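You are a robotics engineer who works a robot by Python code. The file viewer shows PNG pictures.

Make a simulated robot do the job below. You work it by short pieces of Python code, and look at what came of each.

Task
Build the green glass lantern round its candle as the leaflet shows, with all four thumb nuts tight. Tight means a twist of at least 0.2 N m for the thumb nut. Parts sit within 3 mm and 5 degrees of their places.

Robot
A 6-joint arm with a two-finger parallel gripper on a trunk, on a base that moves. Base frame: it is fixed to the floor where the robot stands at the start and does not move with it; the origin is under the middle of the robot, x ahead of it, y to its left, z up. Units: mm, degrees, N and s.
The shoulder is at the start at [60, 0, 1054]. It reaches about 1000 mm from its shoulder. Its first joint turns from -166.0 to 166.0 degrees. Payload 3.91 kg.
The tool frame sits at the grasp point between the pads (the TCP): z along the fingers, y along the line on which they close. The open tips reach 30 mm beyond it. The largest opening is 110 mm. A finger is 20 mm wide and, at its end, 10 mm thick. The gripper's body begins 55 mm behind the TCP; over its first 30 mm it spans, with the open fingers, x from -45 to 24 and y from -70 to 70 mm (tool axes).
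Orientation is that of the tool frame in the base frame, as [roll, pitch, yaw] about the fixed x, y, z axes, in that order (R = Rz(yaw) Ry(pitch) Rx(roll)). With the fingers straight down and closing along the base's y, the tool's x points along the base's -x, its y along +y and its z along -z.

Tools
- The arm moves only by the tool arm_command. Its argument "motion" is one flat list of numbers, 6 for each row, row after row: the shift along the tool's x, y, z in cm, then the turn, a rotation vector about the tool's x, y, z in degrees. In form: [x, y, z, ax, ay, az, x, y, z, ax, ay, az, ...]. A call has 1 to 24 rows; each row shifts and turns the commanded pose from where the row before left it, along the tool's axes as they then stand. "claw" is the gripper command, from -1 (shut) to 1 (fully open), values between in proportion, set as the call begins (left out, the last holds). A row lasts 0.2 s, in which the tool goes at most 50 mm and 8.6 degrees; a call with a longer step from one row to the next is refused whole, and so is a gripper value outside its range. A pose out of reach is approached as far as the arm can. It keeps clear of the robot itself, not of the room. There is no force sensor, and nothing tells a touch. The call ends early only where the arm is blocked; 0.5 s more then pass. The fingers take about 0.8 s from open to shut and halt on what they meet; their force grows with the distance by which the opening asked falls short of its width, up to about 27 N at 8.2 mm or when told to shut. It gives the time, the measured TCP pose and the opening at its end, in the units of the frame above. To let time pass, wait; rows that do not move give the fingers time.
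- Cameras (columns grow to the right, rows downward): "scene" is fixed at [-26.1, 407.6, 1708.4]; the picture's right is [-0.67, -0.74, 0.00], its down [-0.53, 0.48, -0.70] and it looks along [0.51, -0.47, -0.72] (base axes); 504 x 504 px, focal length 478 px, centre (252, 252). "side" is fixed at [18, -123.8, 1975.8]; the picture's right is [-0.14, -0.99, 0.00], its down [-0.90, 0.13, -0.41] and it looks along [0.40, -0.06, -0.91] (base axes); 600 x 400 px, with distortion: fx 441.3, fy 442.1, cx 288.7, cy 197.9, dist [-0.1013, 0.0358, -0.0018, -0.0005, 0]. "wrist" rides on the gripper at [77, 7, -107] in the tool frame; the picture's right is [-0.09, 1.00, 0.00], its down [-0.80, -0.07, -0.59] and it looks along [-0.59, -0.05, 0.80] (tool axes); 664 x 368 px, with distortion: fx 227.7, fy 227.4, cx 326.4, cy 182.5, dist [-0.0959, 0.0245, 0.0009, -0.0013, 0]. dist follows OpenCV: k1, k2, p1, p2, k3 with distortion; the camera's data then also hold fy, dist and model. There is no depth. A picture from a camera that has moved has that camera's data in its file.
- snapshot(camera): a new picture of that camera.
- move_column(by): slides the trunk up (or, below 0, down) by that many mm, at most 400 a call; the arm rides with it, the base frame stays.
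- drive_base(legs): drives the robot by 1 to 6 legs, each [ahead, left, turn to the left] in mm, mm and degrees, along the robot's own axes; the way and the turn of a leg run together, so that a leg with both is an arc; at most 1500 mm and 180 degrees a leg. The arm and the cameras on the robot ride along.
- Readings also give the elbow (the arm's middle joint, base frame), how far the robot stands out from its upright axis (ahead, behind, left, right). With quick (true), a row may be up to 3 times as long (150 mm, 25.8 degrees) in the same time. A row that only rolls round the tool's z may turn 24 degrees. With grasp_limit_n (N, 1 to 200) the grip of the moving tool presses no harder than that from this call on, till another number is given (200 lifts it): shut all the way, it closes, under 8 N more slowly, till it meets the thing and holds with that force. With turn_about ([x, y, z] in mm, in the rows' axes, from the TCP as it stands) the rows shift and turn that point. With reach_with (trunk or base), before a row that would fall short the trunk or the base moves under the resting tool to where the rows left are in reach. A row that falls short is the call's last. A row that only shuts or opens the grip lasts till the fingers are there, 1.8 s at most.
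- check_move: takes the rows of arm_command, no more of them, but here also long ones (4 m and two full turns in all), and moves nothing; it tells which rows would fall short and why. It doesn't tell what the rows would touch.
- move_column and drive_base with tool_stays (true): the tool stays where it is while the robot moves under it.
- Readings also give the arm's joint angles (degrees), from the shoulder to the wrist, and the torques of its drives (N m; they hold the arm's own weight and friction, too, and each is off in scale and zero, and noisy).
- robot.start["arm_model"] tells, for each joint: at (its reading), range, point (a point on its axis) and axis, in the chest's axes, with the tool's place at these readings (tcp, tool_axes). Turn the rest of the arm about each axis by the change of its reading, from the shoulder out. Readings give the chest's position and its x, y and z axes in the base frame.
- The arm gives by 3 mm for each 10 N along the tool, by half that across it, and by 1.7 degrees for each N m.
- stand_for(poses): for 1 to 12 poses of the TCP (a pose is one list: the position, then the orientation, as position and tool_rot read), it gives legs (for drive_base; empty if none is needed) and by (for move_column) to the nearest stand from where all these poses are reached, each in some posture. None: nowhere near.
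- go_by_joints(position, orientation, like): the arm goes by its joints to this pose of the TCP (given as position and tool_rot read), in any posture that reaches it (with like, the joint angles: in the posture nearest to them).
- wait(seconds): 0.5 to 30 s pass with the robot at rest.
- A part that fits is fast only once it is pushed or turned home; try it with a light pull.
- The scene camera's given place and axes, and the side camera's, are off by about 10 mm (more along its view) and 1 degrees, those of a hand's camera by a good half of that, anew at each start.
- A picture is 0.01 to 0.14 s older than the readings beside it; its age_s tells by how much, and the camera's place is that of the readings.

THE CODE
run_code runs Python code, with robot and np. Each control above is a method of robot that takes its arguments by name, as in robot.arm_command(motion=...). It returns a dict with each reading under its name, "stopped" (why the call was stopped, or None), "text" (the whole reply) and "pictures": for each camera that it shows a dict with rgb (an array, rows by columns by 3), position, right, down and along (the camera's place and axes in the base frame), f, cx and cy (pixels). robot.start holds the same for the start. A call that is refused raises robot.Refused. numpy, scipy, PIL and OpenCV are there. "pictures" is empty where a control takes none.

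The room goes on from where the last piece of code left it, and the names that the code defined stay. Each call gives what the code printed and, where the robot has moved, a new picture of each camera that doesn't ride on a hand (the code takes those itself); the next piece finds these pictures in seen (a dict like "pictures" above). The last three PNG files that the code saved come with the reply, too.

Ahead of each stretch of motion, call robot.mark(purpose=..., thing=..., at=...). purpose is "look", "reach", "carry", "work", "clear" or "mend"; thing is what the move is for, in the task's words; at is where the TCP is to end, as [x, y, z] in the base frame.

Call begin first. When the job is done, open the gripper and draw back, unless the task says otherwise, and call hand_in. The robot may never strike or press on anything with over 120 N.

Request:
begin()

```text
The code runs in /workdir/runs/start0.
clock: 0.0
position: [106.1, -447.0, 1056.1]
tool_rot: [180.0, -0.1, 180.0]
opening: 110.0
joint angles: [75.8, 25.6, 0.0, 90.3, 0.0, 64.1, -75.8]
joint torques: [-0.88, -15.7, 0.62, -6.5, -0.8, -0.07, -0.09]
elbow: [99.5, -136.4, 1463.5]
trunk travel left (down, up): [-469.0, 71.0]
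robot x, y, heading: [-0.3, 0.4, 0.2]
stands out: [280.0, 280.0, 280.0, 517.0]
chest position: [-0.9, -2.5, 1054.1]
chest axes: [[1.0, 0.0, 0.0002], [0.0, 1.0, 0.0014], [-0.0002, -0.0014, 1.0]]
at 0 s; pictures: scene, side
```

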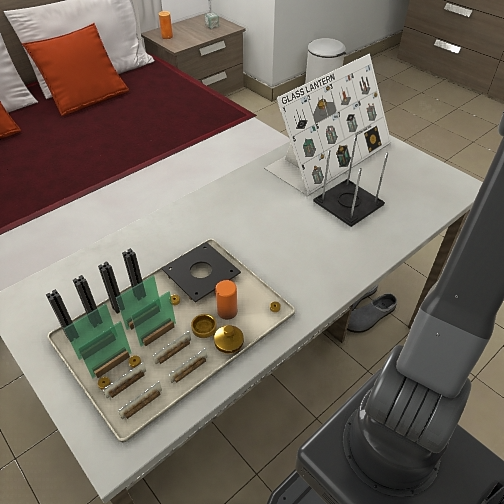

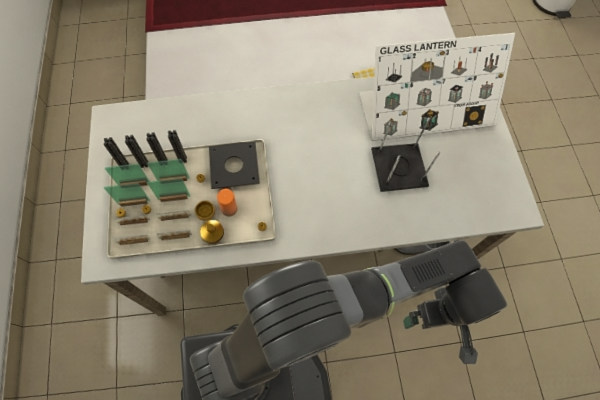

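```python
import json
from PIL import Image
s=robot.start
for k,v in s.items():
    if k!='pictures': print(k, v)
for k,p in s['pictures'].items():
    print(k,{a:b for a,b in p.items() if a!='rgb'})
def save(a,name,crop=None,z=1):
    im=Image.fromarray(a)
    if crop: im=im.crop(crop)
    if z!=1: im=im.resize((int(im.width*z),int(im.height*z)),Image.LANCZOS)
    im.save(name)
save(s['pictures']['scene']['rgb'],'a.png',(260,40,420,240),6)
save(s['pictures']['side']['rgb'],'b.png',(355,20,535,200),6)
save(s['pictures']['scene']['rgb'],'c.png',(30,220,310,450),4)
```

```text
stopped None
text clock: 0.0
position: [106.1, -447.0, 1056.1]
tool_rot: [180.0, -0.1, 180.0]
opening: 110.0
joint angles: [75.8, 25.6, 0.0, 90.3, 0.0, 64.1, -75.8]
joint torques: [-0.88, -15.7, 0.62, -6.5, -0.8, -0.07, -0.09]
elbow: [99.5, -136.4, 1463.5]
trunk travel left (down, up): [-469.0, 71.0]
robot x, y, heading: [-0.3, 0.4, 0.2]
stands out: [280.0, 280.0, 280.0, 517.0]
chest position: [-0.9, -2.5, 1054.1]
chest axes: [[1.0, 0.0, 0.0002], [0.0, 1.0, 0.0014], [-0.0002, -0.0014, 1.0]]
clock 0.0
position [106.1, -447.0, 1056.1]
tool_rot [180.0, -0.1, 180.0]
opening 110.0
joint angles [75.8, 25.6, 0.0, 90.3, 0.0, 64.1, -75.8]
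joint torques [-0.88, -15.7, 0.62, -6.5, -0.8, -0.07, -0.09]
elbow [99.5, -136.4, 1463.5]
trunk travel left (down, up) [-469.0, 71.0]
robot x, y, heading [-0.3, 0.4, 0.2]
stands out [280.0, 280.0, 280.0, 517.0]
chest position [-0.9, -2.5, 1054.1]
chest axes [[1.0, 0.0, 0.0002], [0.0, 1.0, 0.0014], [-0.0002, -0.0014, 1.0]]
arm_model {'at': [75.77, 25.61, 0.0, 90.3, -0.02, 64.08, -75.76], 'range': [[-164.0, 164.0], [-84.0, 118.0], [0.0, 0.0], [2.0, 152.0], [-164.0, 164.0], [-115.0, 115.0], [-172.0, 172.0]], 'point': [[60.2, 1.2, -179.9], [60.3, 1.5, 0.1], [74.0, -52.4, 116.5], [95.0, -134.4, 409.6], [115.0, -213.8, 314.4], [106.0, -443.4, 207.8], [106.0, -443.6, 137.8]], 'axis': [[-0.0002, -0.0014, -1.0], [0.9693, 0.2458, -0.0006], [0.0, 0.0, 0.0], [0.9693, 0.2458, -0.0006], [0.221, -0.8725, -0.4358], [0.9693, 0.2459, -0.0008], [-0.0005, -0.0017, -1.0]], 'slides': [False, False, False, False, False, False, False], 'tcp': [105.9, -443.8, 2.8], 'tool_axes': [[-1.0, 0.0001, 0.0005], [0.0001, 1.0, -0.0017], [-0.0005, -0.0017, -1.0]]}
scene {'position': array([ -26.1,  407.6, 1708.4]), 'right': array([-0.6742, -0.7385,  0.    ]), 'down': array([-0.5295,  0.4834, -0.697 ]), 'along': array([ 0.5148, -0.47  , -0.717 ]), 'f': 477.9, 'cx': 252.0, 'cy': 252.0, 'age_s': 0.113}
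wrist {'position': array([  28.8, -439.2, 1163.4]), 'right': array([0.0901, 0.9959, 0.0012]), 'down': array([ 0.8012, -0.0732,  0.5939]), 'along': array([ 0.5916, -0.0525, -0.8044]), 'f': 227.7, 'cx': 326.4, 'cy': 182.5, 'fy': 227.4, 'dist': array([-0.0959,  0.0245,  0.0009, -0.0013,  0.    ]), 'model': 'radial', 'age_s': 0.114}
side {'position': array([  18. , -123.8, 1975.8]), 'right': array([-0.1421, -0.9899,  0.    ]), 'down': array([-0.9033,  0.1297, -0.4089]), 'along': array([ 0.4048, -0.0581, -0.9126]), 'f': 441.3, 'cx': 288.7, 'cy': 197.9, 'fy': 442.1, 'dist': array([-0.1013,  0.0358, -0.0018, -0.0005,  0.    ]), 'model': 'radial', 'age_s': 0.102}
at 0 s; pictures: a.png, b.png, c.png
```

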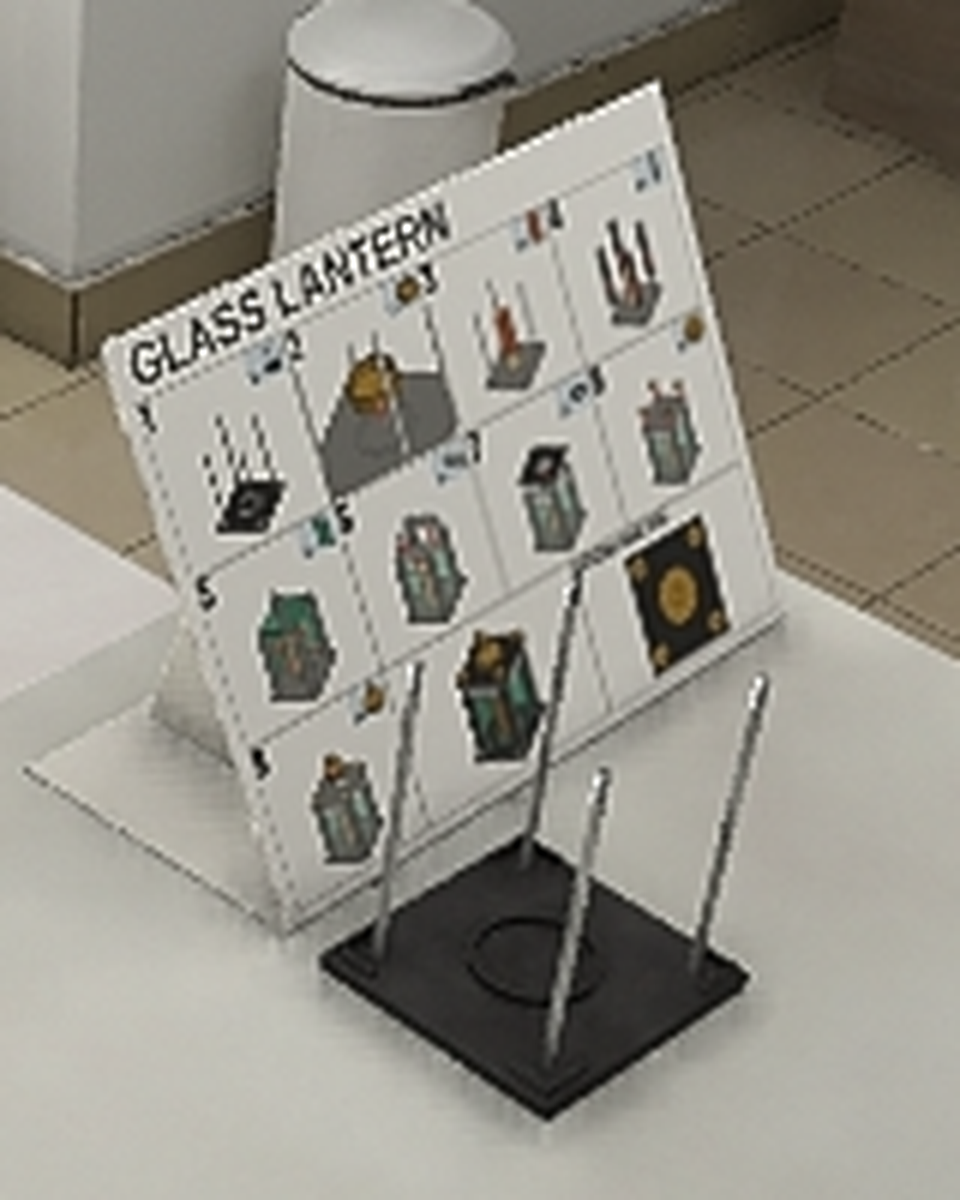

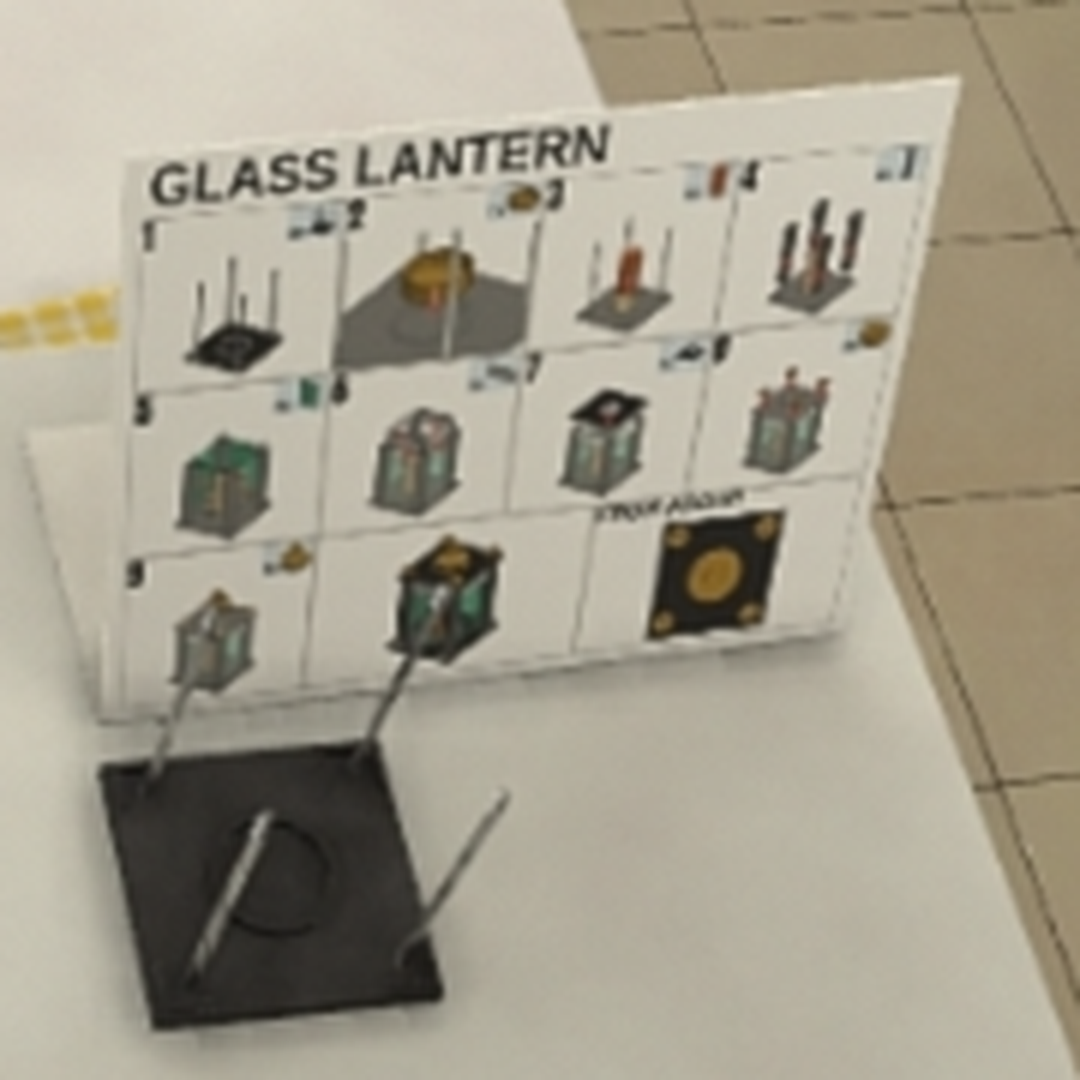

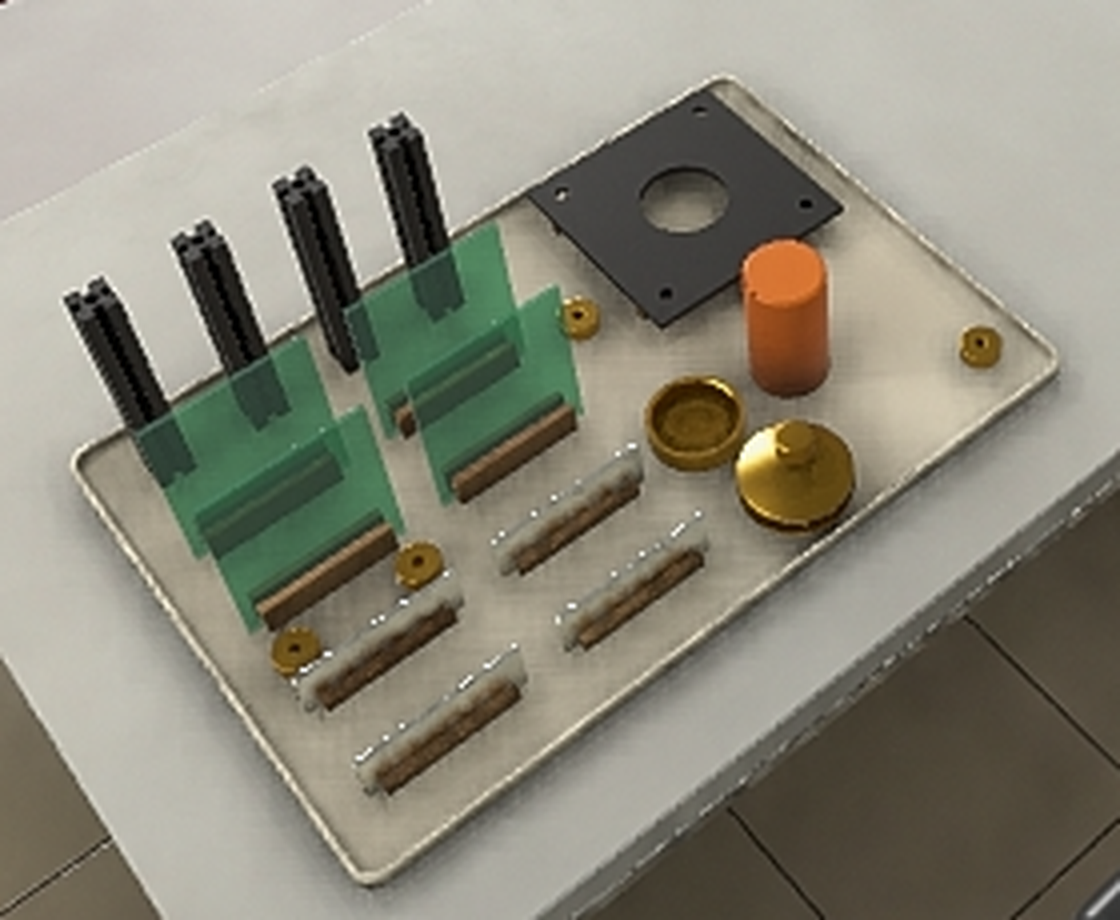

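```python
import cv2
from scipy.spatial.transform import Rotation as Rot
from scipy.optimize import least_squares
from PIL import ImageDraw
np.set_printoptions(precision=2,suppress=True,linewidth=160)
def Kof(p):
    return np.array([[p['f'],0,p['cx']],[0,p.get('fy',p['f']),p['cy']],[0,0,1.]]), np.array(p.get('dist',np.zeros(5)),float)
def Rof(p):
    R=np.array([p['right'],p['down'],p['along']],float).T
    u,_,vt=np.linalg.svd(R); return u@vt
def proj(p,X):
    X=np.atleast_2d(np.array(X,float)); K,d=Kof(p)
    Xc=(X-p['position'])@Rof(p)
    x=Xc[:,0]/Xc[:,2]; y=Xc[:,1]/Xc[:,2]; r2=x*x+y*y
    k=1+d[0]*r2+d[1]*r2*r2+d[4]*r2**3
    xd=x*k+2*d[2]*x*y+d[3]*(r2+2*x*x); yd=y*k+d[2]*(r2+2*y*y)+2*d[3]*x*y
    return np.c_[K[0,0]*xd+K[0,2],K[1,1]*yd+K[1,2]]
def ray(p,uv):
    K,d=Kof(p)
    n=cv2.undistortPointsIter(np.array(uv,float).reshape(-1,1,2),K,d,None,None,(3,100,1e-10)).reshape(-1,2)
    v=np.c_[n,np.ones(len(n))]@Rof(p).T
    return v/np.linalg.norm(v,axis=1,keepdims=True)
def onz(p,uv,z):
    v=ray(p,uv); o=np.array(p['position'],float)
    return o+v*((z-o[2])/v[:,2])[:,None]
def tri(obs):
    A=np.zeros((3,3));b=np.zeros(3)
    for p,uv in obs:
        v=ray(p,uv)[0];M=np.eye(3)-np.outer(v,v);A+=M;b+=M@p['position']
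    X=np.linalg.solve(A,b)
    return X,[np.round(proj(p,X)[0]-uv,1) for p,uv in obs]
def zoom(p,name,crop=None,z=4,pts=None,grid=10,lines=None,gamma=1.0):
    a=p['rgb'] if isinstance(p,dict) else p
    if gamma!=1: a=(255*(a/255.)**gamma).astype(np.uint8)
    im=Image.fromarray(a)
    if crop is None: crop=(0,0,im.width,im.height)
    crop=tuple(int(c) for c in crop)
    im=im.crop(crop); im=im.resize((int(im.width*z),int(im.height*z)),Image.BICUBIC)
    d=ImageDraw.Draw(im)
    f=lambda u,v:((u+.5-crop[0])*z,(v+.5-crop[1])*z)
    if grid:
        for u in range((crop[0]//grid+1)*grid,crop[2],grid):
            x=f(u,0)[0]; d.line([x,0,x,8],fill=(255,0,0)); d.text((x-8,9),str(u),fill=(255,0,0))
        for v in range((crop[1]//grid+1)*grid,crop[3],grid):
            y=f(0,v)[1]; d.line([0,y,8,y],fill=(255,0,0)); d.text((10,y-5),str(v),fill=(255,0,0))
    if pts is not None:
        for u,v in np.atleast_2d(pts):
            x,y=f(u,v); d.line([x-4,y,x+4,y],fill=(255,0,255)); d.line([x,y-4,x,y+4],fill=(255,0,255))
    if lines is not None:
        for L in lines:
            d.line([f(u,v) for u,v in L],fill=(0,255,255),width=1)
    if name: im.save(name)
    return im
S0=s['pictures']['scene'];D0=s['pictures']['side'];W0=s['pictures']['wrist']
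zoom(D0,'a.png',(95,120,285,270),7)
zoom(S0,'b.png',(295,140,405,240),10)
zoom(W0,'c.png',None,2,grid=50)
```

```text
at 0 s; pictures: a.png, b.png, c.png
```

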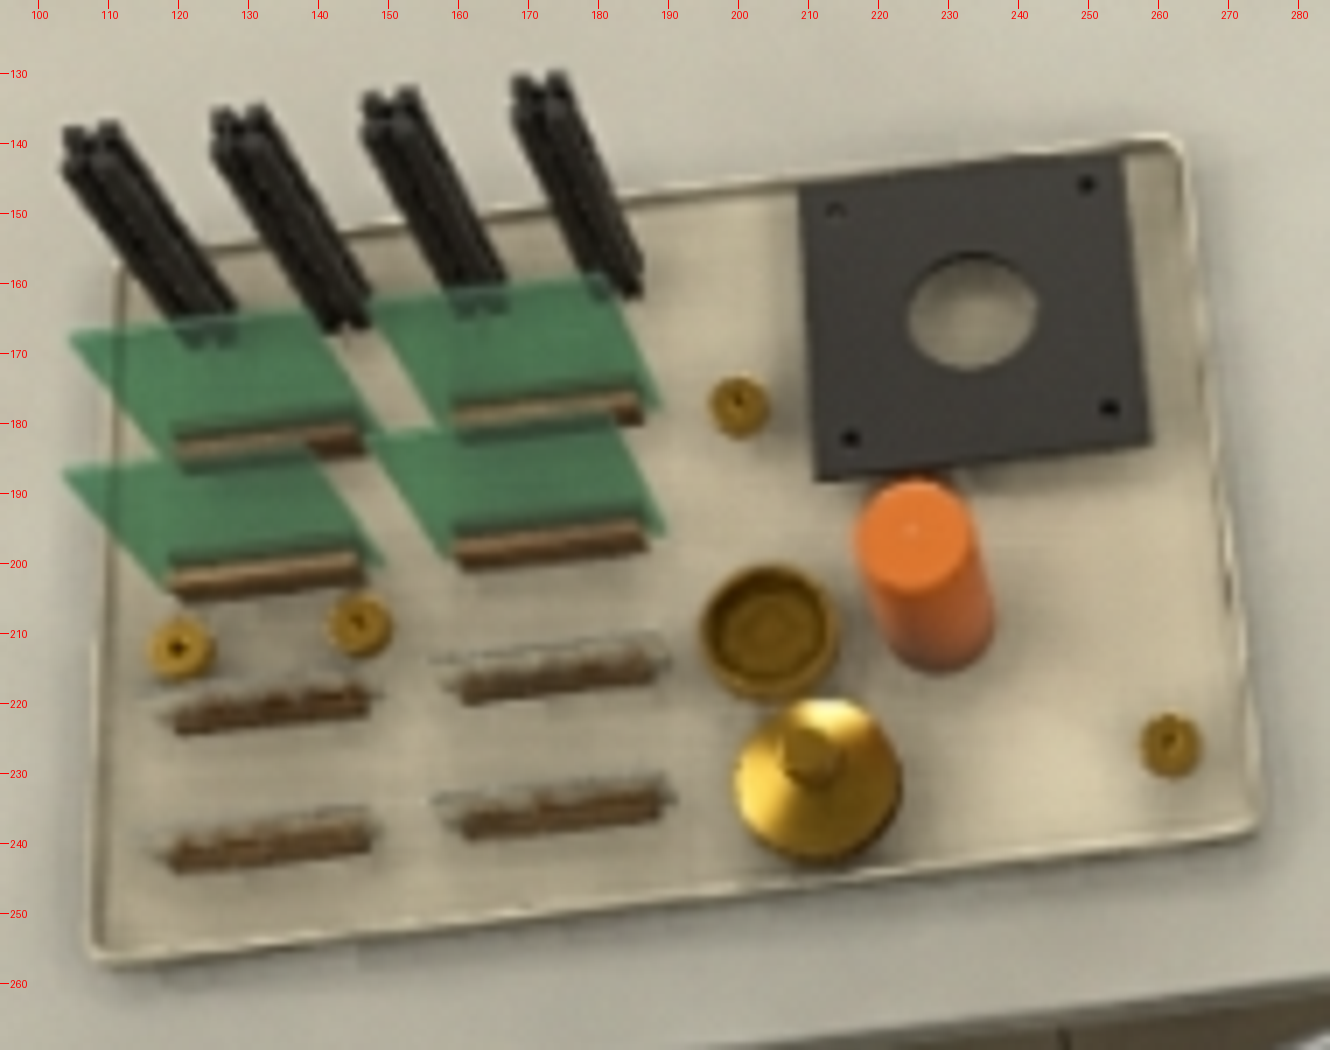

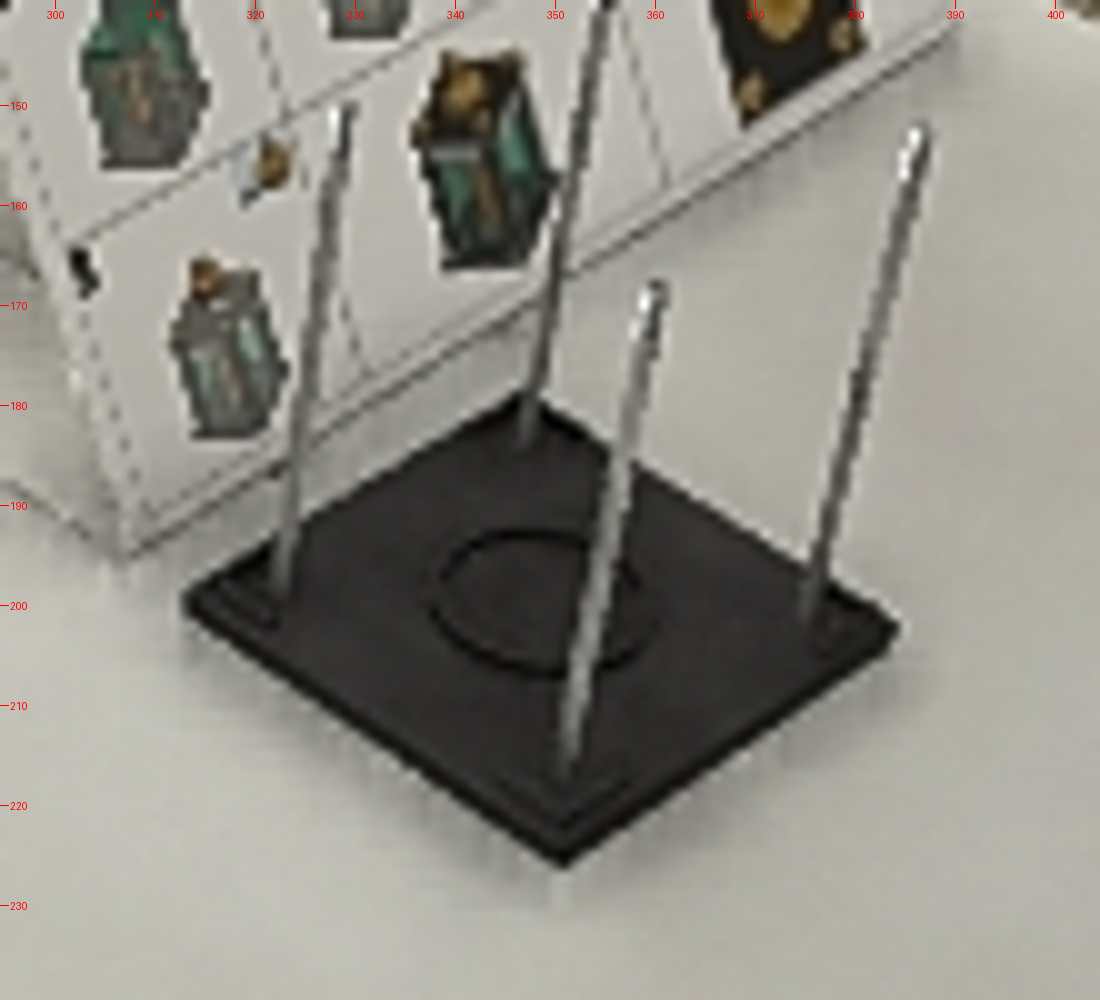

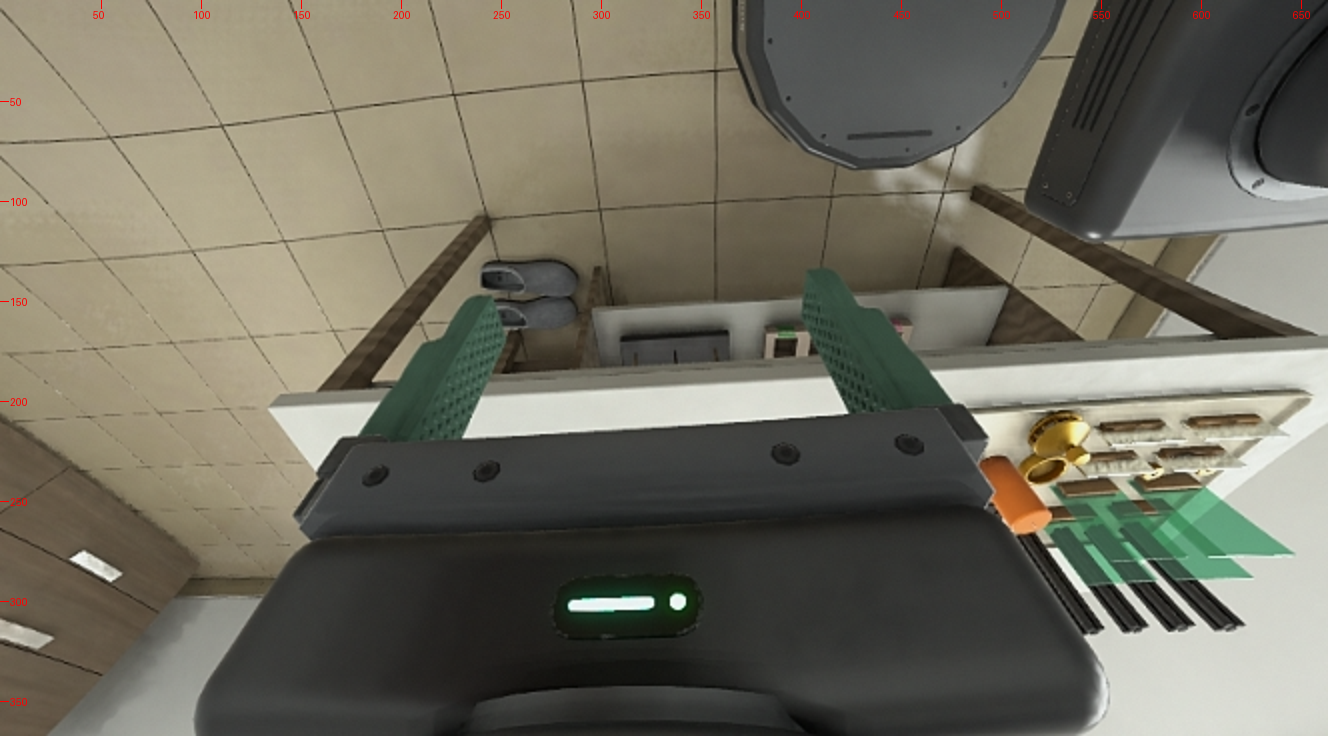

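```python
zoom(D0,'a.png',(360,115,450,205),11)
zoom(S0,'b.png',(150,230,305,365),8)
zoom(S0,'c.png',(35,240,215,450),6)
```

```text
at 0 s; pictures: a.png, b.png, c.png
```

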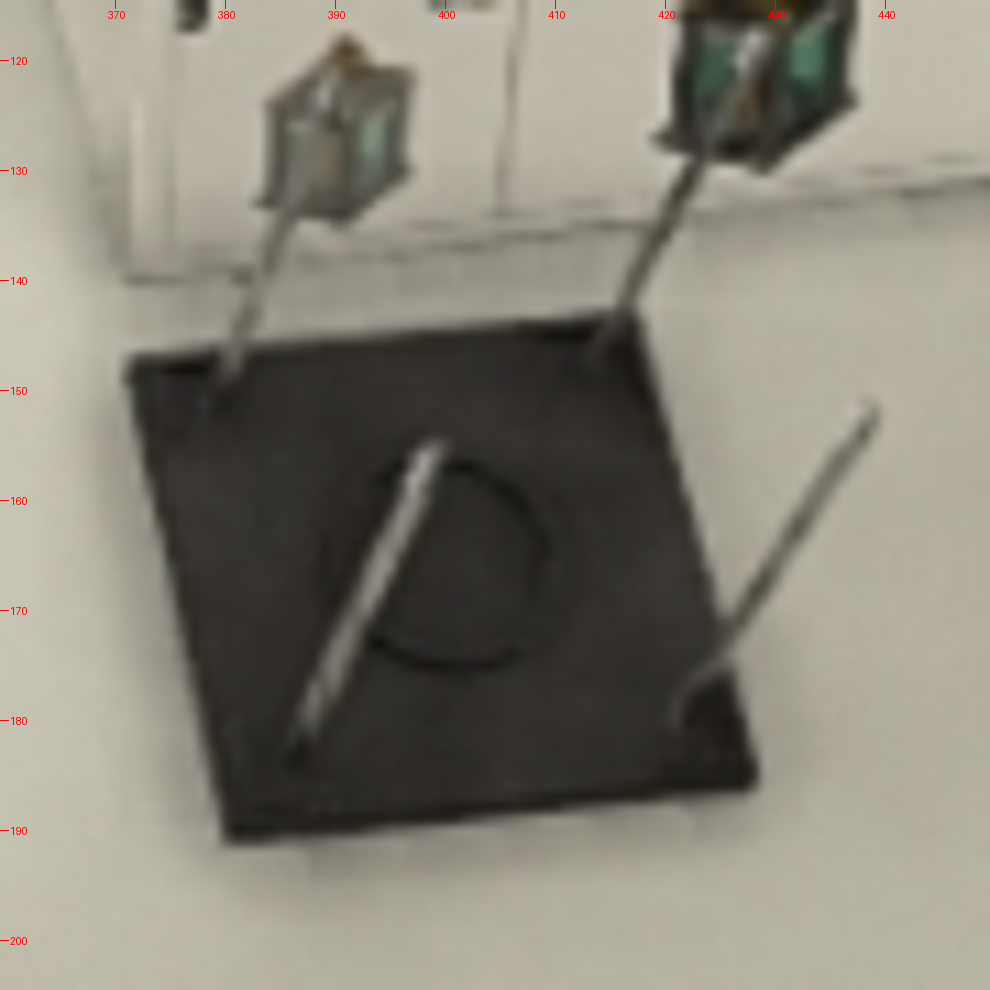

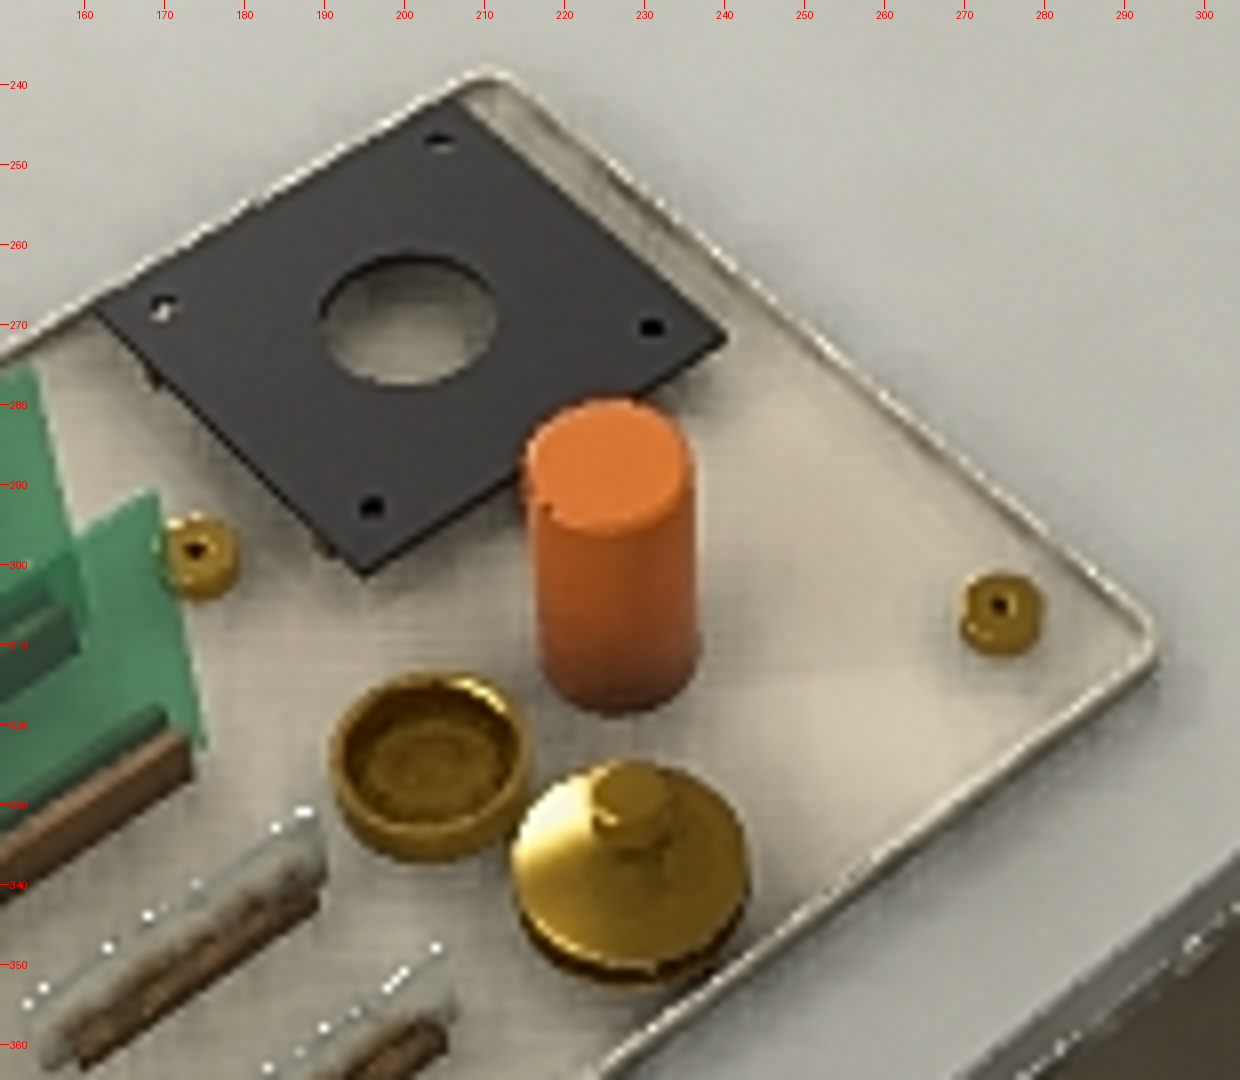

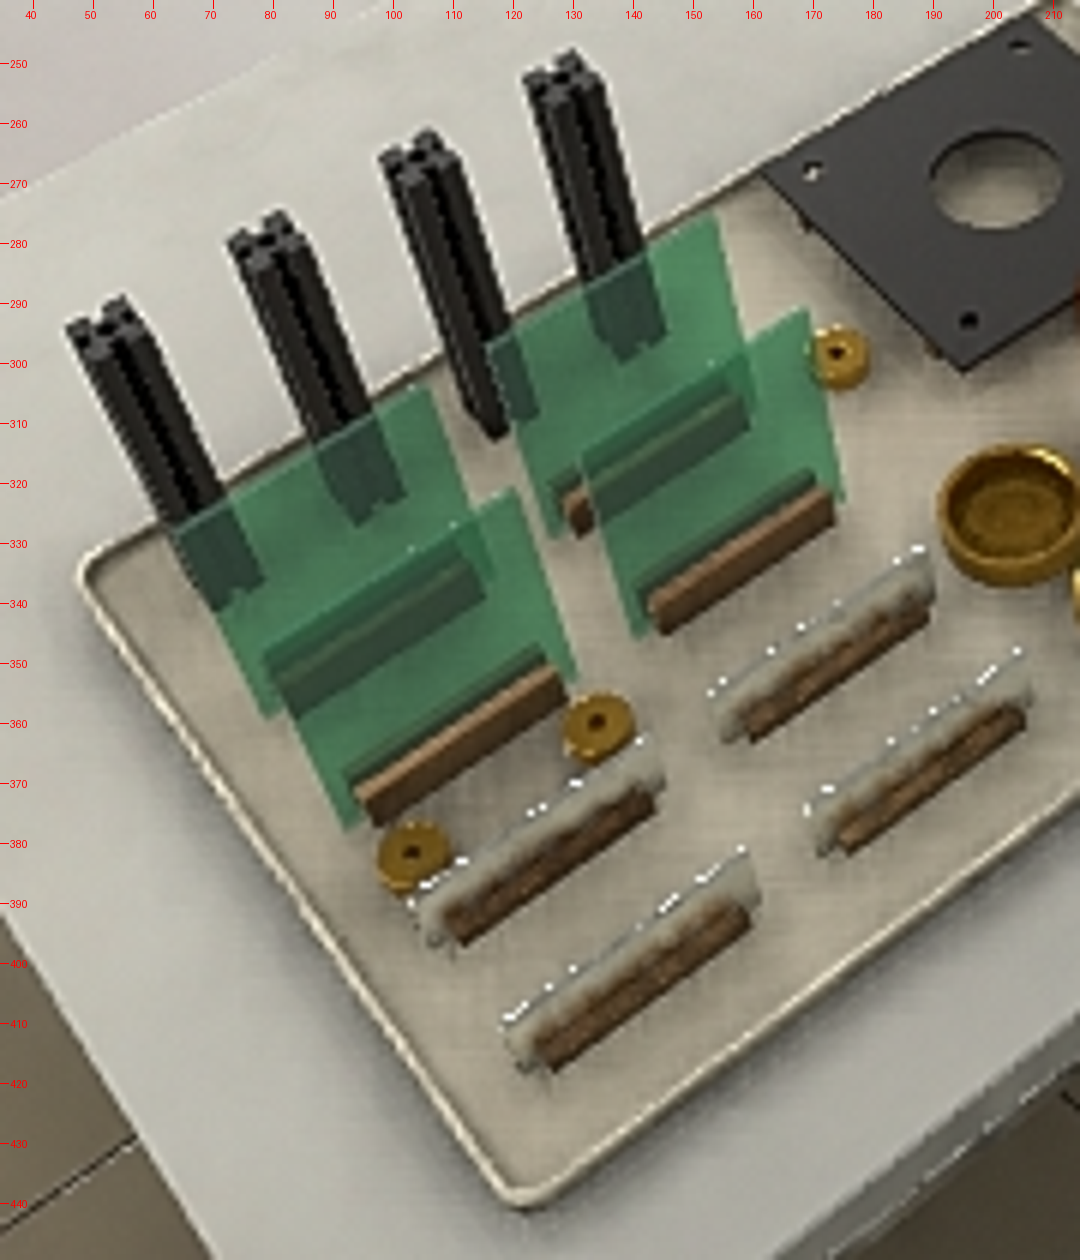

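```python
M={'nutA':((274.4,305.1),(261.4,225.3)),'nutB':((173.9,298.3),(199.8,176.8)),'nutC':((134,359.8),(145.6,208.3)),'nutD':((103,381.4),(119.8,212)),
'roofh1':((204.4,246.9),(249.6,145.9)),'roofh2':((230.9,270.4),(252.8,177.8)),'roofh3':((196,292.8),(215.9,182.1)),'roofh4':((170,267.8),(213.8,149.6)),
'roofc2':((240.3,271.3),(259,182.5)),'roofc3':((195,301),(210.8,187.8)),
'candle':((225.6,287.8),(224.8,195.8)),'cup':((203.2,324),(204.2,209)),'capknob':((228.2,328.6),(210,226.8)),
'post1':((128.3,252.3),(171.6,133.6)),'post2':((104,265.4),(150,135.8)),'post3':((78.9,279.4),(128.6,138.4)),'post4':((52.4,294.2),(107.4,140.8)),
'paneA_r':((153.6,274.8),(180.8,158.4)),'paneA_l':((115.6,296.6),(146.8,162)),'paneB_r':((168.8,290.6),(182.2,178.6)),'paneB_l':((131,315),(146.8,181.8)),
'paneC_r':((105.6,303),(138.8,163.5)),'paneC_l':((63.2,328),(104.2,167.2)),'paneD_r':((120,320.5),(138.8,183.2)),'paneD_l':((77.6,348),(103,186.8)),'paneD_lb':((92,378),(117.6,203.8)),'paneD_rb':((131,352),(149.5,200)),
'rodNL':((360,167.8),(399,155)),'rodNR':((386.5,152),(438.8,151.2)),'rodNLb':((351,217),(386.5,183.5)),'rodNRb':((375,201.5),(421,179.5)),'rodFLb':((322.3,199.8),(379.5,150.5)),'rodFRb':((346.8,183.8),(413.5,147)),
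'ring':((348.8,199.8),(399.6,165.8)),'baseNL':((350.8,226),(380,191)),'baseNR':((383,205),(428,186.3)),
'leafTL':((277,96.8),(375.5,46)),'leafTR':((369,53.5),(514.5,32.3)),'leafBL':((307,195.5),(371,140)),'leafBR':((390.5,143),(495,125.5)),
'trayNL':((122,440),(108,256.5)),'trayNR':((293.5,309.5),(273.8,237.5)),'trayFR':((210.5,238.5),(262.5,139)),'trayFL':((48,334.5),(111,156.5))}
P0={}
for k,(a,b) in M.items():
    X,r=tri([(S0,a),(D0,b)]);P0[k]=X;print(k,X,r)
```

```text
nutA [ 464.8  -110.39  795.48] [array([-1. , -0.8]), array([0.4, 1. ])]
nutB [646.34  55.09 793.21] [array([-0.9, -0.7]), array([0.4, 0.8])]
nutC [566.81 220.79 791.  ] [array([-1.1, -0.8]), array([0.4, 0.9])]
nutD [566.37 297.94 790.38] [array([-1. , -0.7]), array([0.4, 0.8])]
roofh1 [ 726.38 -104.84  802.84] [array([-0.6, -0.5]), array([0.3, 0.6])]
roofh2 [ 615.95 -102.8   801.62] [array([-0.8, -0.6]), array([0.4, 0.8])]
roofh3 [618.47   7.55 800.05] [array([-0.8, -0.6]), array([0.3, 0.7])]
roofh4 [730.74   5.67 798.97] [array([-0.9, -0.7]), array([0.4, 0.9])]
roofc2 [ 598.49 -119.29  800.23] [array([-0.8, -0.7]), array([0.4, 0.8])]
roofc3 [602.35  24.03 797.64] [array([-1. , -0.8]), array([0.4, 1. ])]
candle [537.29 -21.54 868.03] [array([-1.1, -0.9]), array([0.5, 1.1])]
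cup [539.9   48.9  791.04] [array([-1.1, -0.9]), array([0.5, 1. ])]
capknob [467.63  30.98 830.45] [array([-0.9, -0.7]), array([0.3, 0.8])]
post1 [721.83 105.83 930.78] [array([-0.3, -0.2]), array([0.2, 0.3])]
post2 [724.44 167.02 929.71] [array([-0.4, -0.3]), array([0.2, 0.3])]
post3 [725.52 227.87 928.94] [array([-0.4, -0.3]), array([0.2, 0.3])]
post4 [727.65 288.72 927.3 ] [array([-0.5, -0.4]), array([0.3, 0.4])]
paneA_r [656.54  89.07 897.15] [array([-0.9, -0.7]), array([0.4, 0.8])]
paneA_l [660.17 185.62 895.93] [array([-0.9, -0.7]), array([0.4, 0.7])]
paneB_r [596.04  89.17 893.7 ] [array([-0.4, -0.3]), array([0.2, 0.3])]
paneB_l [598.87 186.91 892.22] [array([-1.2, -0.9]), array([0.5, 1. ])]
paneC_r [661.59 209.78 892.27] [array([-0.6, -0.5]), array([0.3, 0.5])]
paneC_l [663.54 308.35 892.52] [array([-0.9, -0.7]), array([0.4, 0.7])]
paneD_r [601.08 210.82 890.33] [array([-0.4, -0.3]), array([0.2, 0.3])]
paneD_l [601.64 309.87 891.27] [array([-1.3, -0.9]), array([0.6, 1. ])]
paneD_lb [600.17 309.82 775.55] [array([-1.3, -1. ]), array([0.5, 1. ])]
paneD_rb [597.71 212.22 777.95] [array([-1.3, -1. ]), array([0.5, 1.1])]
rodNL [ 544.74 -493.98  966.75] [array([-0.5, -0.4]), array([0.2, 0.6])]
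rodNR [ 540.97 -603.03  967.68] [array([-0.5, -0.3]), array([0.2, 0.5])]
rodNLb [ 544.13 -495.5   795.13] [array([-0.7, -0.5]), array([0.3, 0.7])]
rodNRb [ 541.8  -603.18  794.34] [array([-0.9, -0.6]), array([0.4, 1. ])]
rodFLb [ 662.3  -504.44  783.3 ] [array([-1.1, -0.9]), array([0.5, 1.3])]
rodFRb [ 656.37 -611.27  791.06] [array([-0.9, -0.7]), array([0.4, 1.1])]
ring [ 596.3  -548.75  797.11] [array([-0.6, -0.4]), array([0.3, 0.6])]
baseNL [ 525.46 -472.87  787.32] [array([-0.9, -0.6]), array([0.4, 0.9])]
baseNR [ 524.16 -624.73  778.85] [array([-0.6, -0.5]), array([0.3, 0.7])]
leafTL [ 848.23 -485.44 1050.19] [array([-0.1, -0.1]), array([0. , 0.1])]
leafTR [ 849.97 -900.87 1051.82] [array([-0.2, -0.1]), array([0.1, 0.2])]
leafBL [ 706.49 -486.63  781.65] [array([-0.6, -0.5]), array([0.3, 0.7])]
leafBR [ 702.29 -903.17  787.87] [array([-0.5, -0.3]), array([0.2, 0.5])]
trayNL [436.59 334.52 779.98] [array([-1.4, -1.1]), array([0.5, 1.2])]
trayNR [ 427.95 -140.51  785.97] [array([-0.6, -0.5]), array([0.2, 0.6])]
trayFR [ 755.5  -147.51  785.64] [array([-0.7, -0.6]), array([0.3, 0.7])]
trayFL [761.56 330.02 785.74] [array([-1.2, -0.8]), array([0.6, 0.9])]
at 0 s; pictures: none, as the robot has not moved
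```

```python
print(onz(D0,[(81,282),(542,226),(300,258),(91,106),(400,82)],775))
print(onz(S0,[(103,501),(300,336),(480,192)],775))
zoom(D0,'a.png',(385,255,525,380),8,gamma=0.7)
zoom(W0,'b.png',(140,110,520,368),3.4,gamma=0.7,grid=20)
for poses in ([[727,289,960,180,0,180],[727,289,1120,180,0,180],[656,-606,1150,180,0,180],[656,-606,950,180,0,180],[598,-549,820,180,0,180]],):
    try:
        r=robot.stand_for(poses=poses);print(r['text'])
    except Exception as e: print(e)
```

```text
[[ 376.89  414.54  775.  ]
 [ 350.89 -937.61  775.  ]
 [ 362.74 -205.45  775.  ]
 [ 979.85  411.02  775.  ]
 [ 925.96 -639.49  775.  ]]
[[ 361.97  418.1   775.  ]
 [ 367.48 -102.93  775.  ]
 [ 358.85 -901.72  775.  ]]
legs: [[150.0, -150.0, 0.0]]
by: 0.0
at 0 s; pictures: scene, side, a.png, b.png
```

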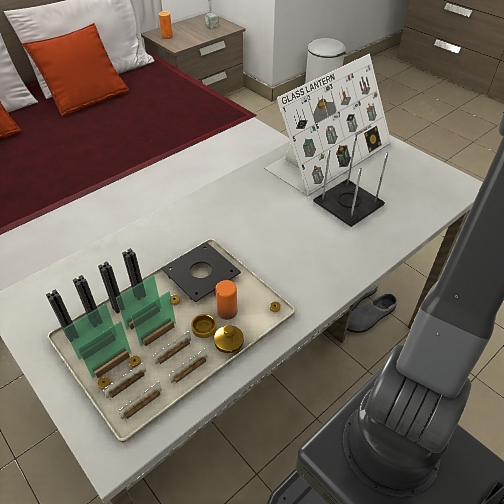

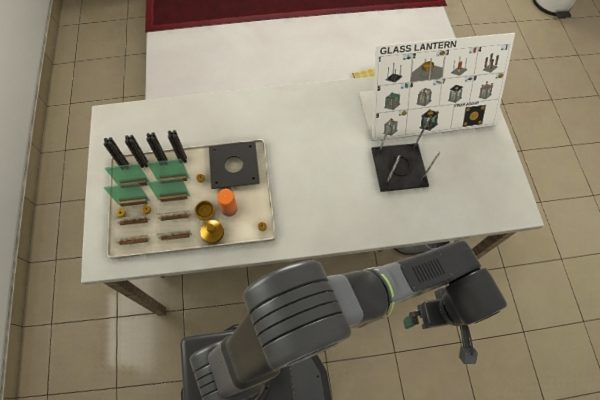

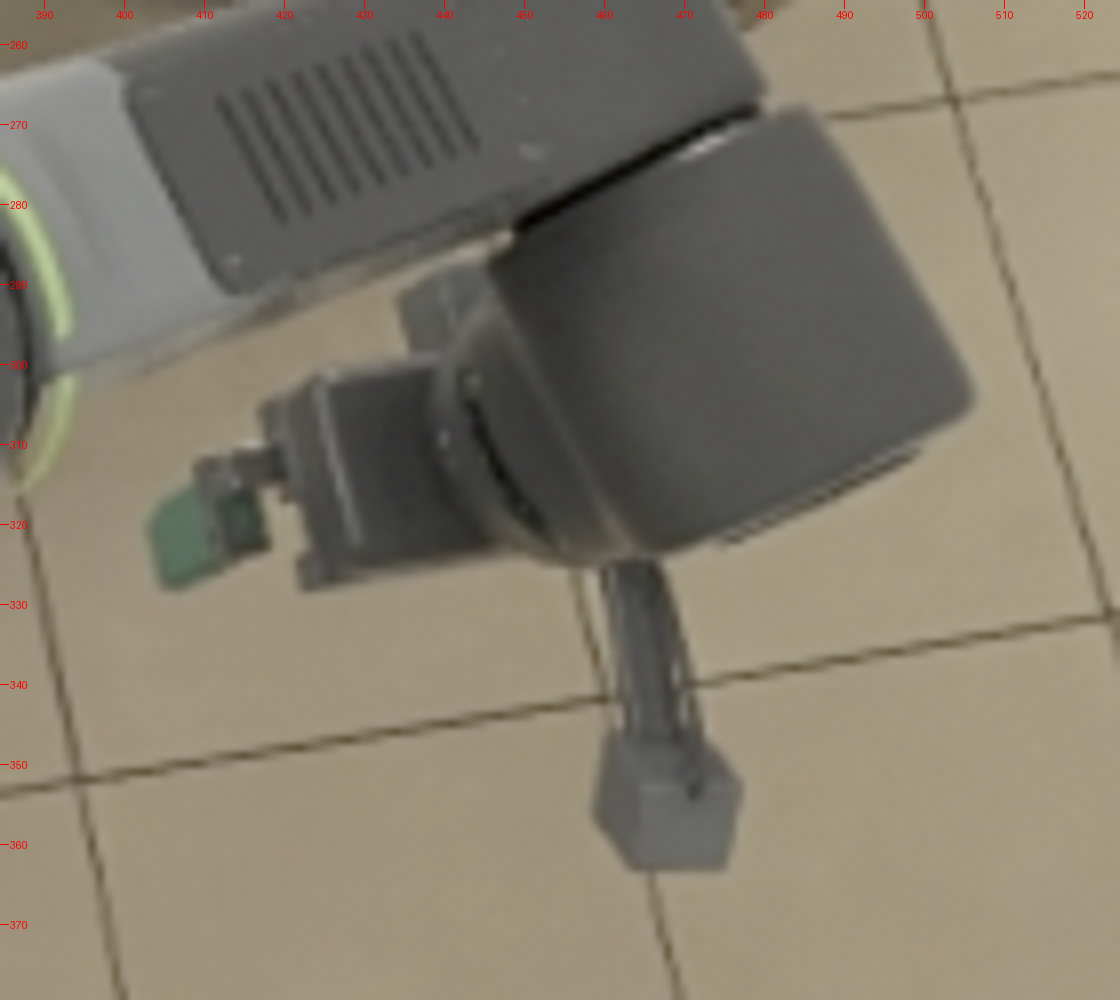

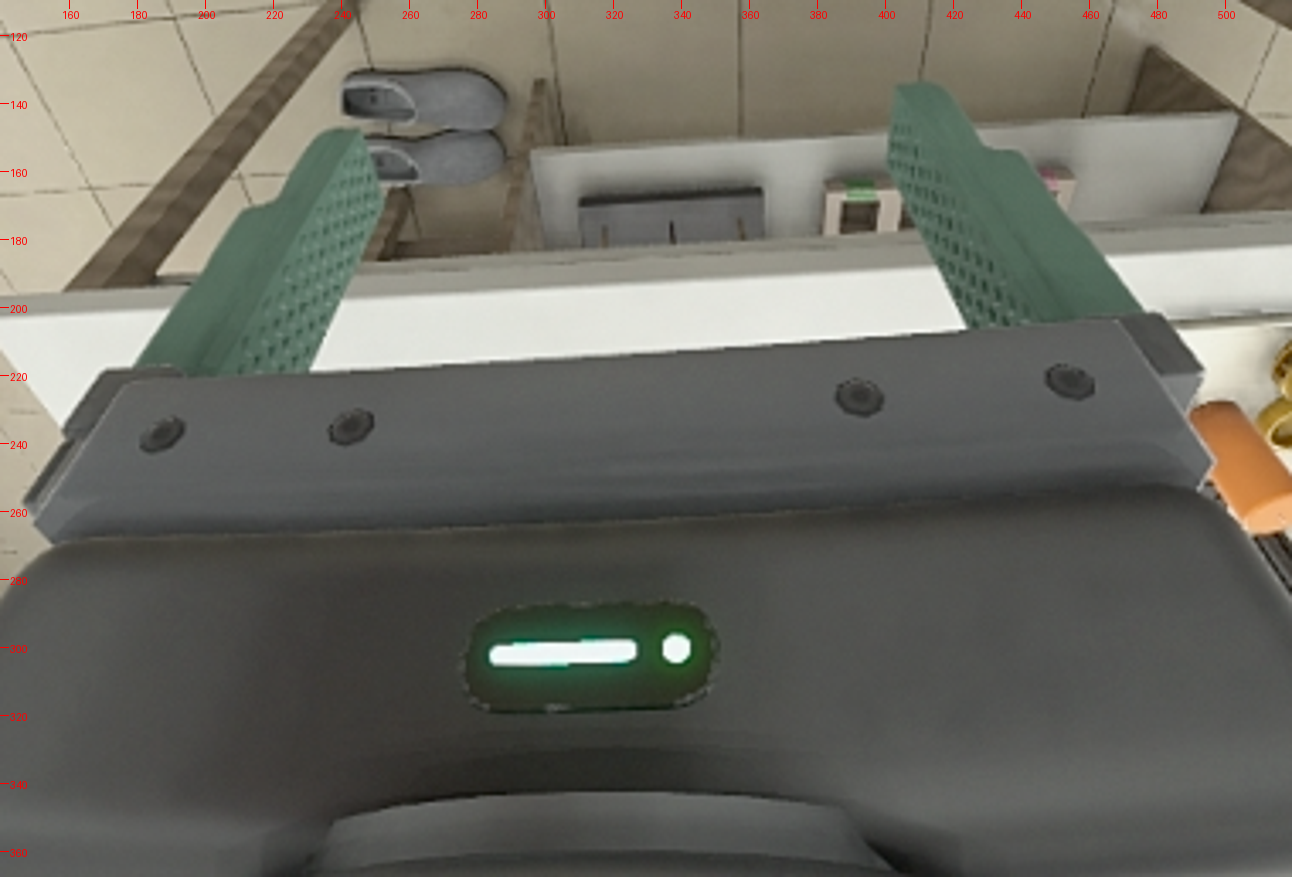

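```python
print('floor',onz(W0,[(240,133),(288,138),(265,130),(298,132),(478,123),(243,107),(487,92)],0))
print('base front',onz(W0,[(440,84),(400,75),(366,30)],250))
print('trunk corner',tri([(S0,(301,455)),(D0,(182,339))]))
am=s['arm_model']
AX=np.array(am['axis']);PT=np.array(am['point']);Q0=np.array(am['at']);RG=np.array(am['range'])
def fk(q):
    R=np.eye(3);t=np.zeros(3)
    for i in range(7):
        if i==2: continue
        a=AX[i]/np.linalg.norm(AX[i]);Ri=Rot.from_rotvec(a*np.radians(q[i]-Q0[i])).as_matrix()
        t=t+R@(PT[i]-Ri@PT[i]);R=R@Ri
    return R@np.array(am['tcp'])+t,R@np.array(am['tool_axes']).T
def RR(rpy): return Rot.from_euler('xyz',rpy,degrees=True).as_matrix()
def ik(p,R,chest,q0=None):
    q0=np.array(Q0 if q0 is None else q0,float)
    def f(q):
        a,b=fk(q);return np.r_[a+chest-p,200*Rot.from_matrix(b@R.T).as_rotvec(),1e-4*(q-q0)]
    r=least_squares(f,q0);return r.x,np.linalg.norm(r.fun[:6])
for ch in ([60,-160,1054],[60,-160,1104]):
  for p in ([727,289,925],[727,289,1000],[656,-606,1140],[598,-549,820],[465,-110,810],[470,260,810]):
    print(ch,p,*ik(np.array(p,float),RR([180,0,180]),np.array(ch),[-np.degrees(np.arctan2(p[1]+160,p[0]-120)),40,0,70,0,70,0]))
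```

```text
floor [[ 499.81 -961.67    0.  ]
 [ 557.05 -700.53    0.  ]
 [ 497.05 -817.67    0.  ]
 [ 526.74 -639.11    0.  ]
 [ 550.66  361.21    0.  ]
 [ 358.76 -901.98    0.  ]
 [ 380.76  362.36    0.  ]]
base front [[ 263.68  -13.4   250.  ]
 [ 220.81 -175.13  250.  ]
 [  62.27 -303.8   250.  ]]
trunk corner (array([168.25, 119.79, 849.96]), [array([-3.2, -2.8]), array([0.7, 2.9])])
[60, -160, 1054] [727, 289, 925] [-41.36  73.86  -0.    22.7    0.06  83.38  41.35] 4.98156698570508e-07
[60, -160, 1054] [727, 289, 1000] [-41.35  70.75   0.    17.23   0.05  91.96  41.35] 6.499954587037847e-07
[60, -160, 1054] [656, -606, 1140] [ 34.55  56.71   0.    23.38   0.08  99.95 -34.54] 5.095270328150676e-07
[60, -160, 1054] [598, -549, 820] [ 33.2   63.82   0.    64.85   0.1   51.36 -33.27] 1.485489832235824e-07
[60, -160, 1054] [465, -110, 810] [-18.79  48.79  -0.   115.11   0.29  16.06  18.51] 5.758019731019879e-07
[60, -160, 1054] [470, 260, 810] [-56.97  58.82  -0.    79.96   0.06  41.14  56.92] 3.6977446843087885e-07
[60, -160, 1104] [727, 289, 925] [-41.36  76.98  -0.    24.21   0.06  78.76  41.35] 4.5784832109497255e-07
[60, -160, 1104] [727, 289, 1000] [-41.36  72.59   0.    21.35   0.05  86.    41.35] 5.331114698149756e-07
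[60, -160, 1104] [656, -606, 1140] [ 34.54  57.02  -0.    30.68   0.07  92.34 -34.54] 3.789547124100862e-07
[60, -160, 1104] [598, -549, 820] [ 33.19  68.88  -0.    63.85   0.11  47.31 -33.27] 1.6083572935193898e-07
[60, -160, 1104] [465, -110, 810] [-18.81  57.28   0.   113.57   0.51   9.12  18.29] 8.480056854773321e-07
[60, -160, 1104] [470, 260, 810] [-56.97  64.52  -0.    78.79   0.07  36.63  56.91] 4.0899889129290365e-07
at 0 s; pictures: none, as the robot has not moved
```

```python
import pickle,time
from scipy.spatial.transform import Slerp
ST={'r':s}
LOG=[]
def upd(r):
    if 'position' in r: ST['r']=r
    return r
def pose(r=None):
    r=r or ST['r']; return np.array(r['position'],float),RR(r['tool_rot'])
def brief(r):
    print('t',r['clock'],'pos',r['position'],'rot',r['tool_rot'],'open',r['opening'],'stopped',r['stopped']);print('   q',r['joint angles'],'tau',r['joint torques'])
robot.mark(purpose='reach',thing='lantern parts on the tray and the lantern base',at=[186,-597,1056])
r=upd(robot.drive_base(legs=[[80,-150,0]]))
print(r['text'])
r2=robot.snapshot(camera='wrist');print(r2['text']);print(r2.keys())
for c in ('scene','side'):
    p=robot.snapshot(camera=c)['pictures'][c];print(c,p['position'],p['along'])
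```

```text
clock: 1.8
position: [185.5, -600.3, 1054.8]
tool_rot: [180.0, -0.1, 179.9]
opening: 110.0
joint angles: [75.8, 25.7, 0.0, 90.2, 0.0, 64.1, -75.8]
joint torques: [-0.42, -15.49, 0.59, -6.73, -0.8, -0.02, -0.07]
elbow: [177.2, -291.3, 1463.4]
trunk travel left (down, up): [-469.0, 71.0]
robot x, y, heading: [82.2, -153.7, -0.1]
stands out: [280.0, 280.0, 280.0, 517.0]
chest position: [80.2, -153.8, 1054.2]
chest axes: [[1.0, -0.0017, 0.0002], [0.0017, 1.0, 0.0016], [-0.0002, -0.0016, 1.0]]
taken
dict_keys(['stopped', 'text', 'taken', 'pictures'])
scene [ -26.1  407.6 1708.4] [ 0.51 -0.47 -0.72]
side [  18.  -123.8 1975.8] [ 0.4  -0.06 -0.91]
at 2 s; pictures: scene, side
```

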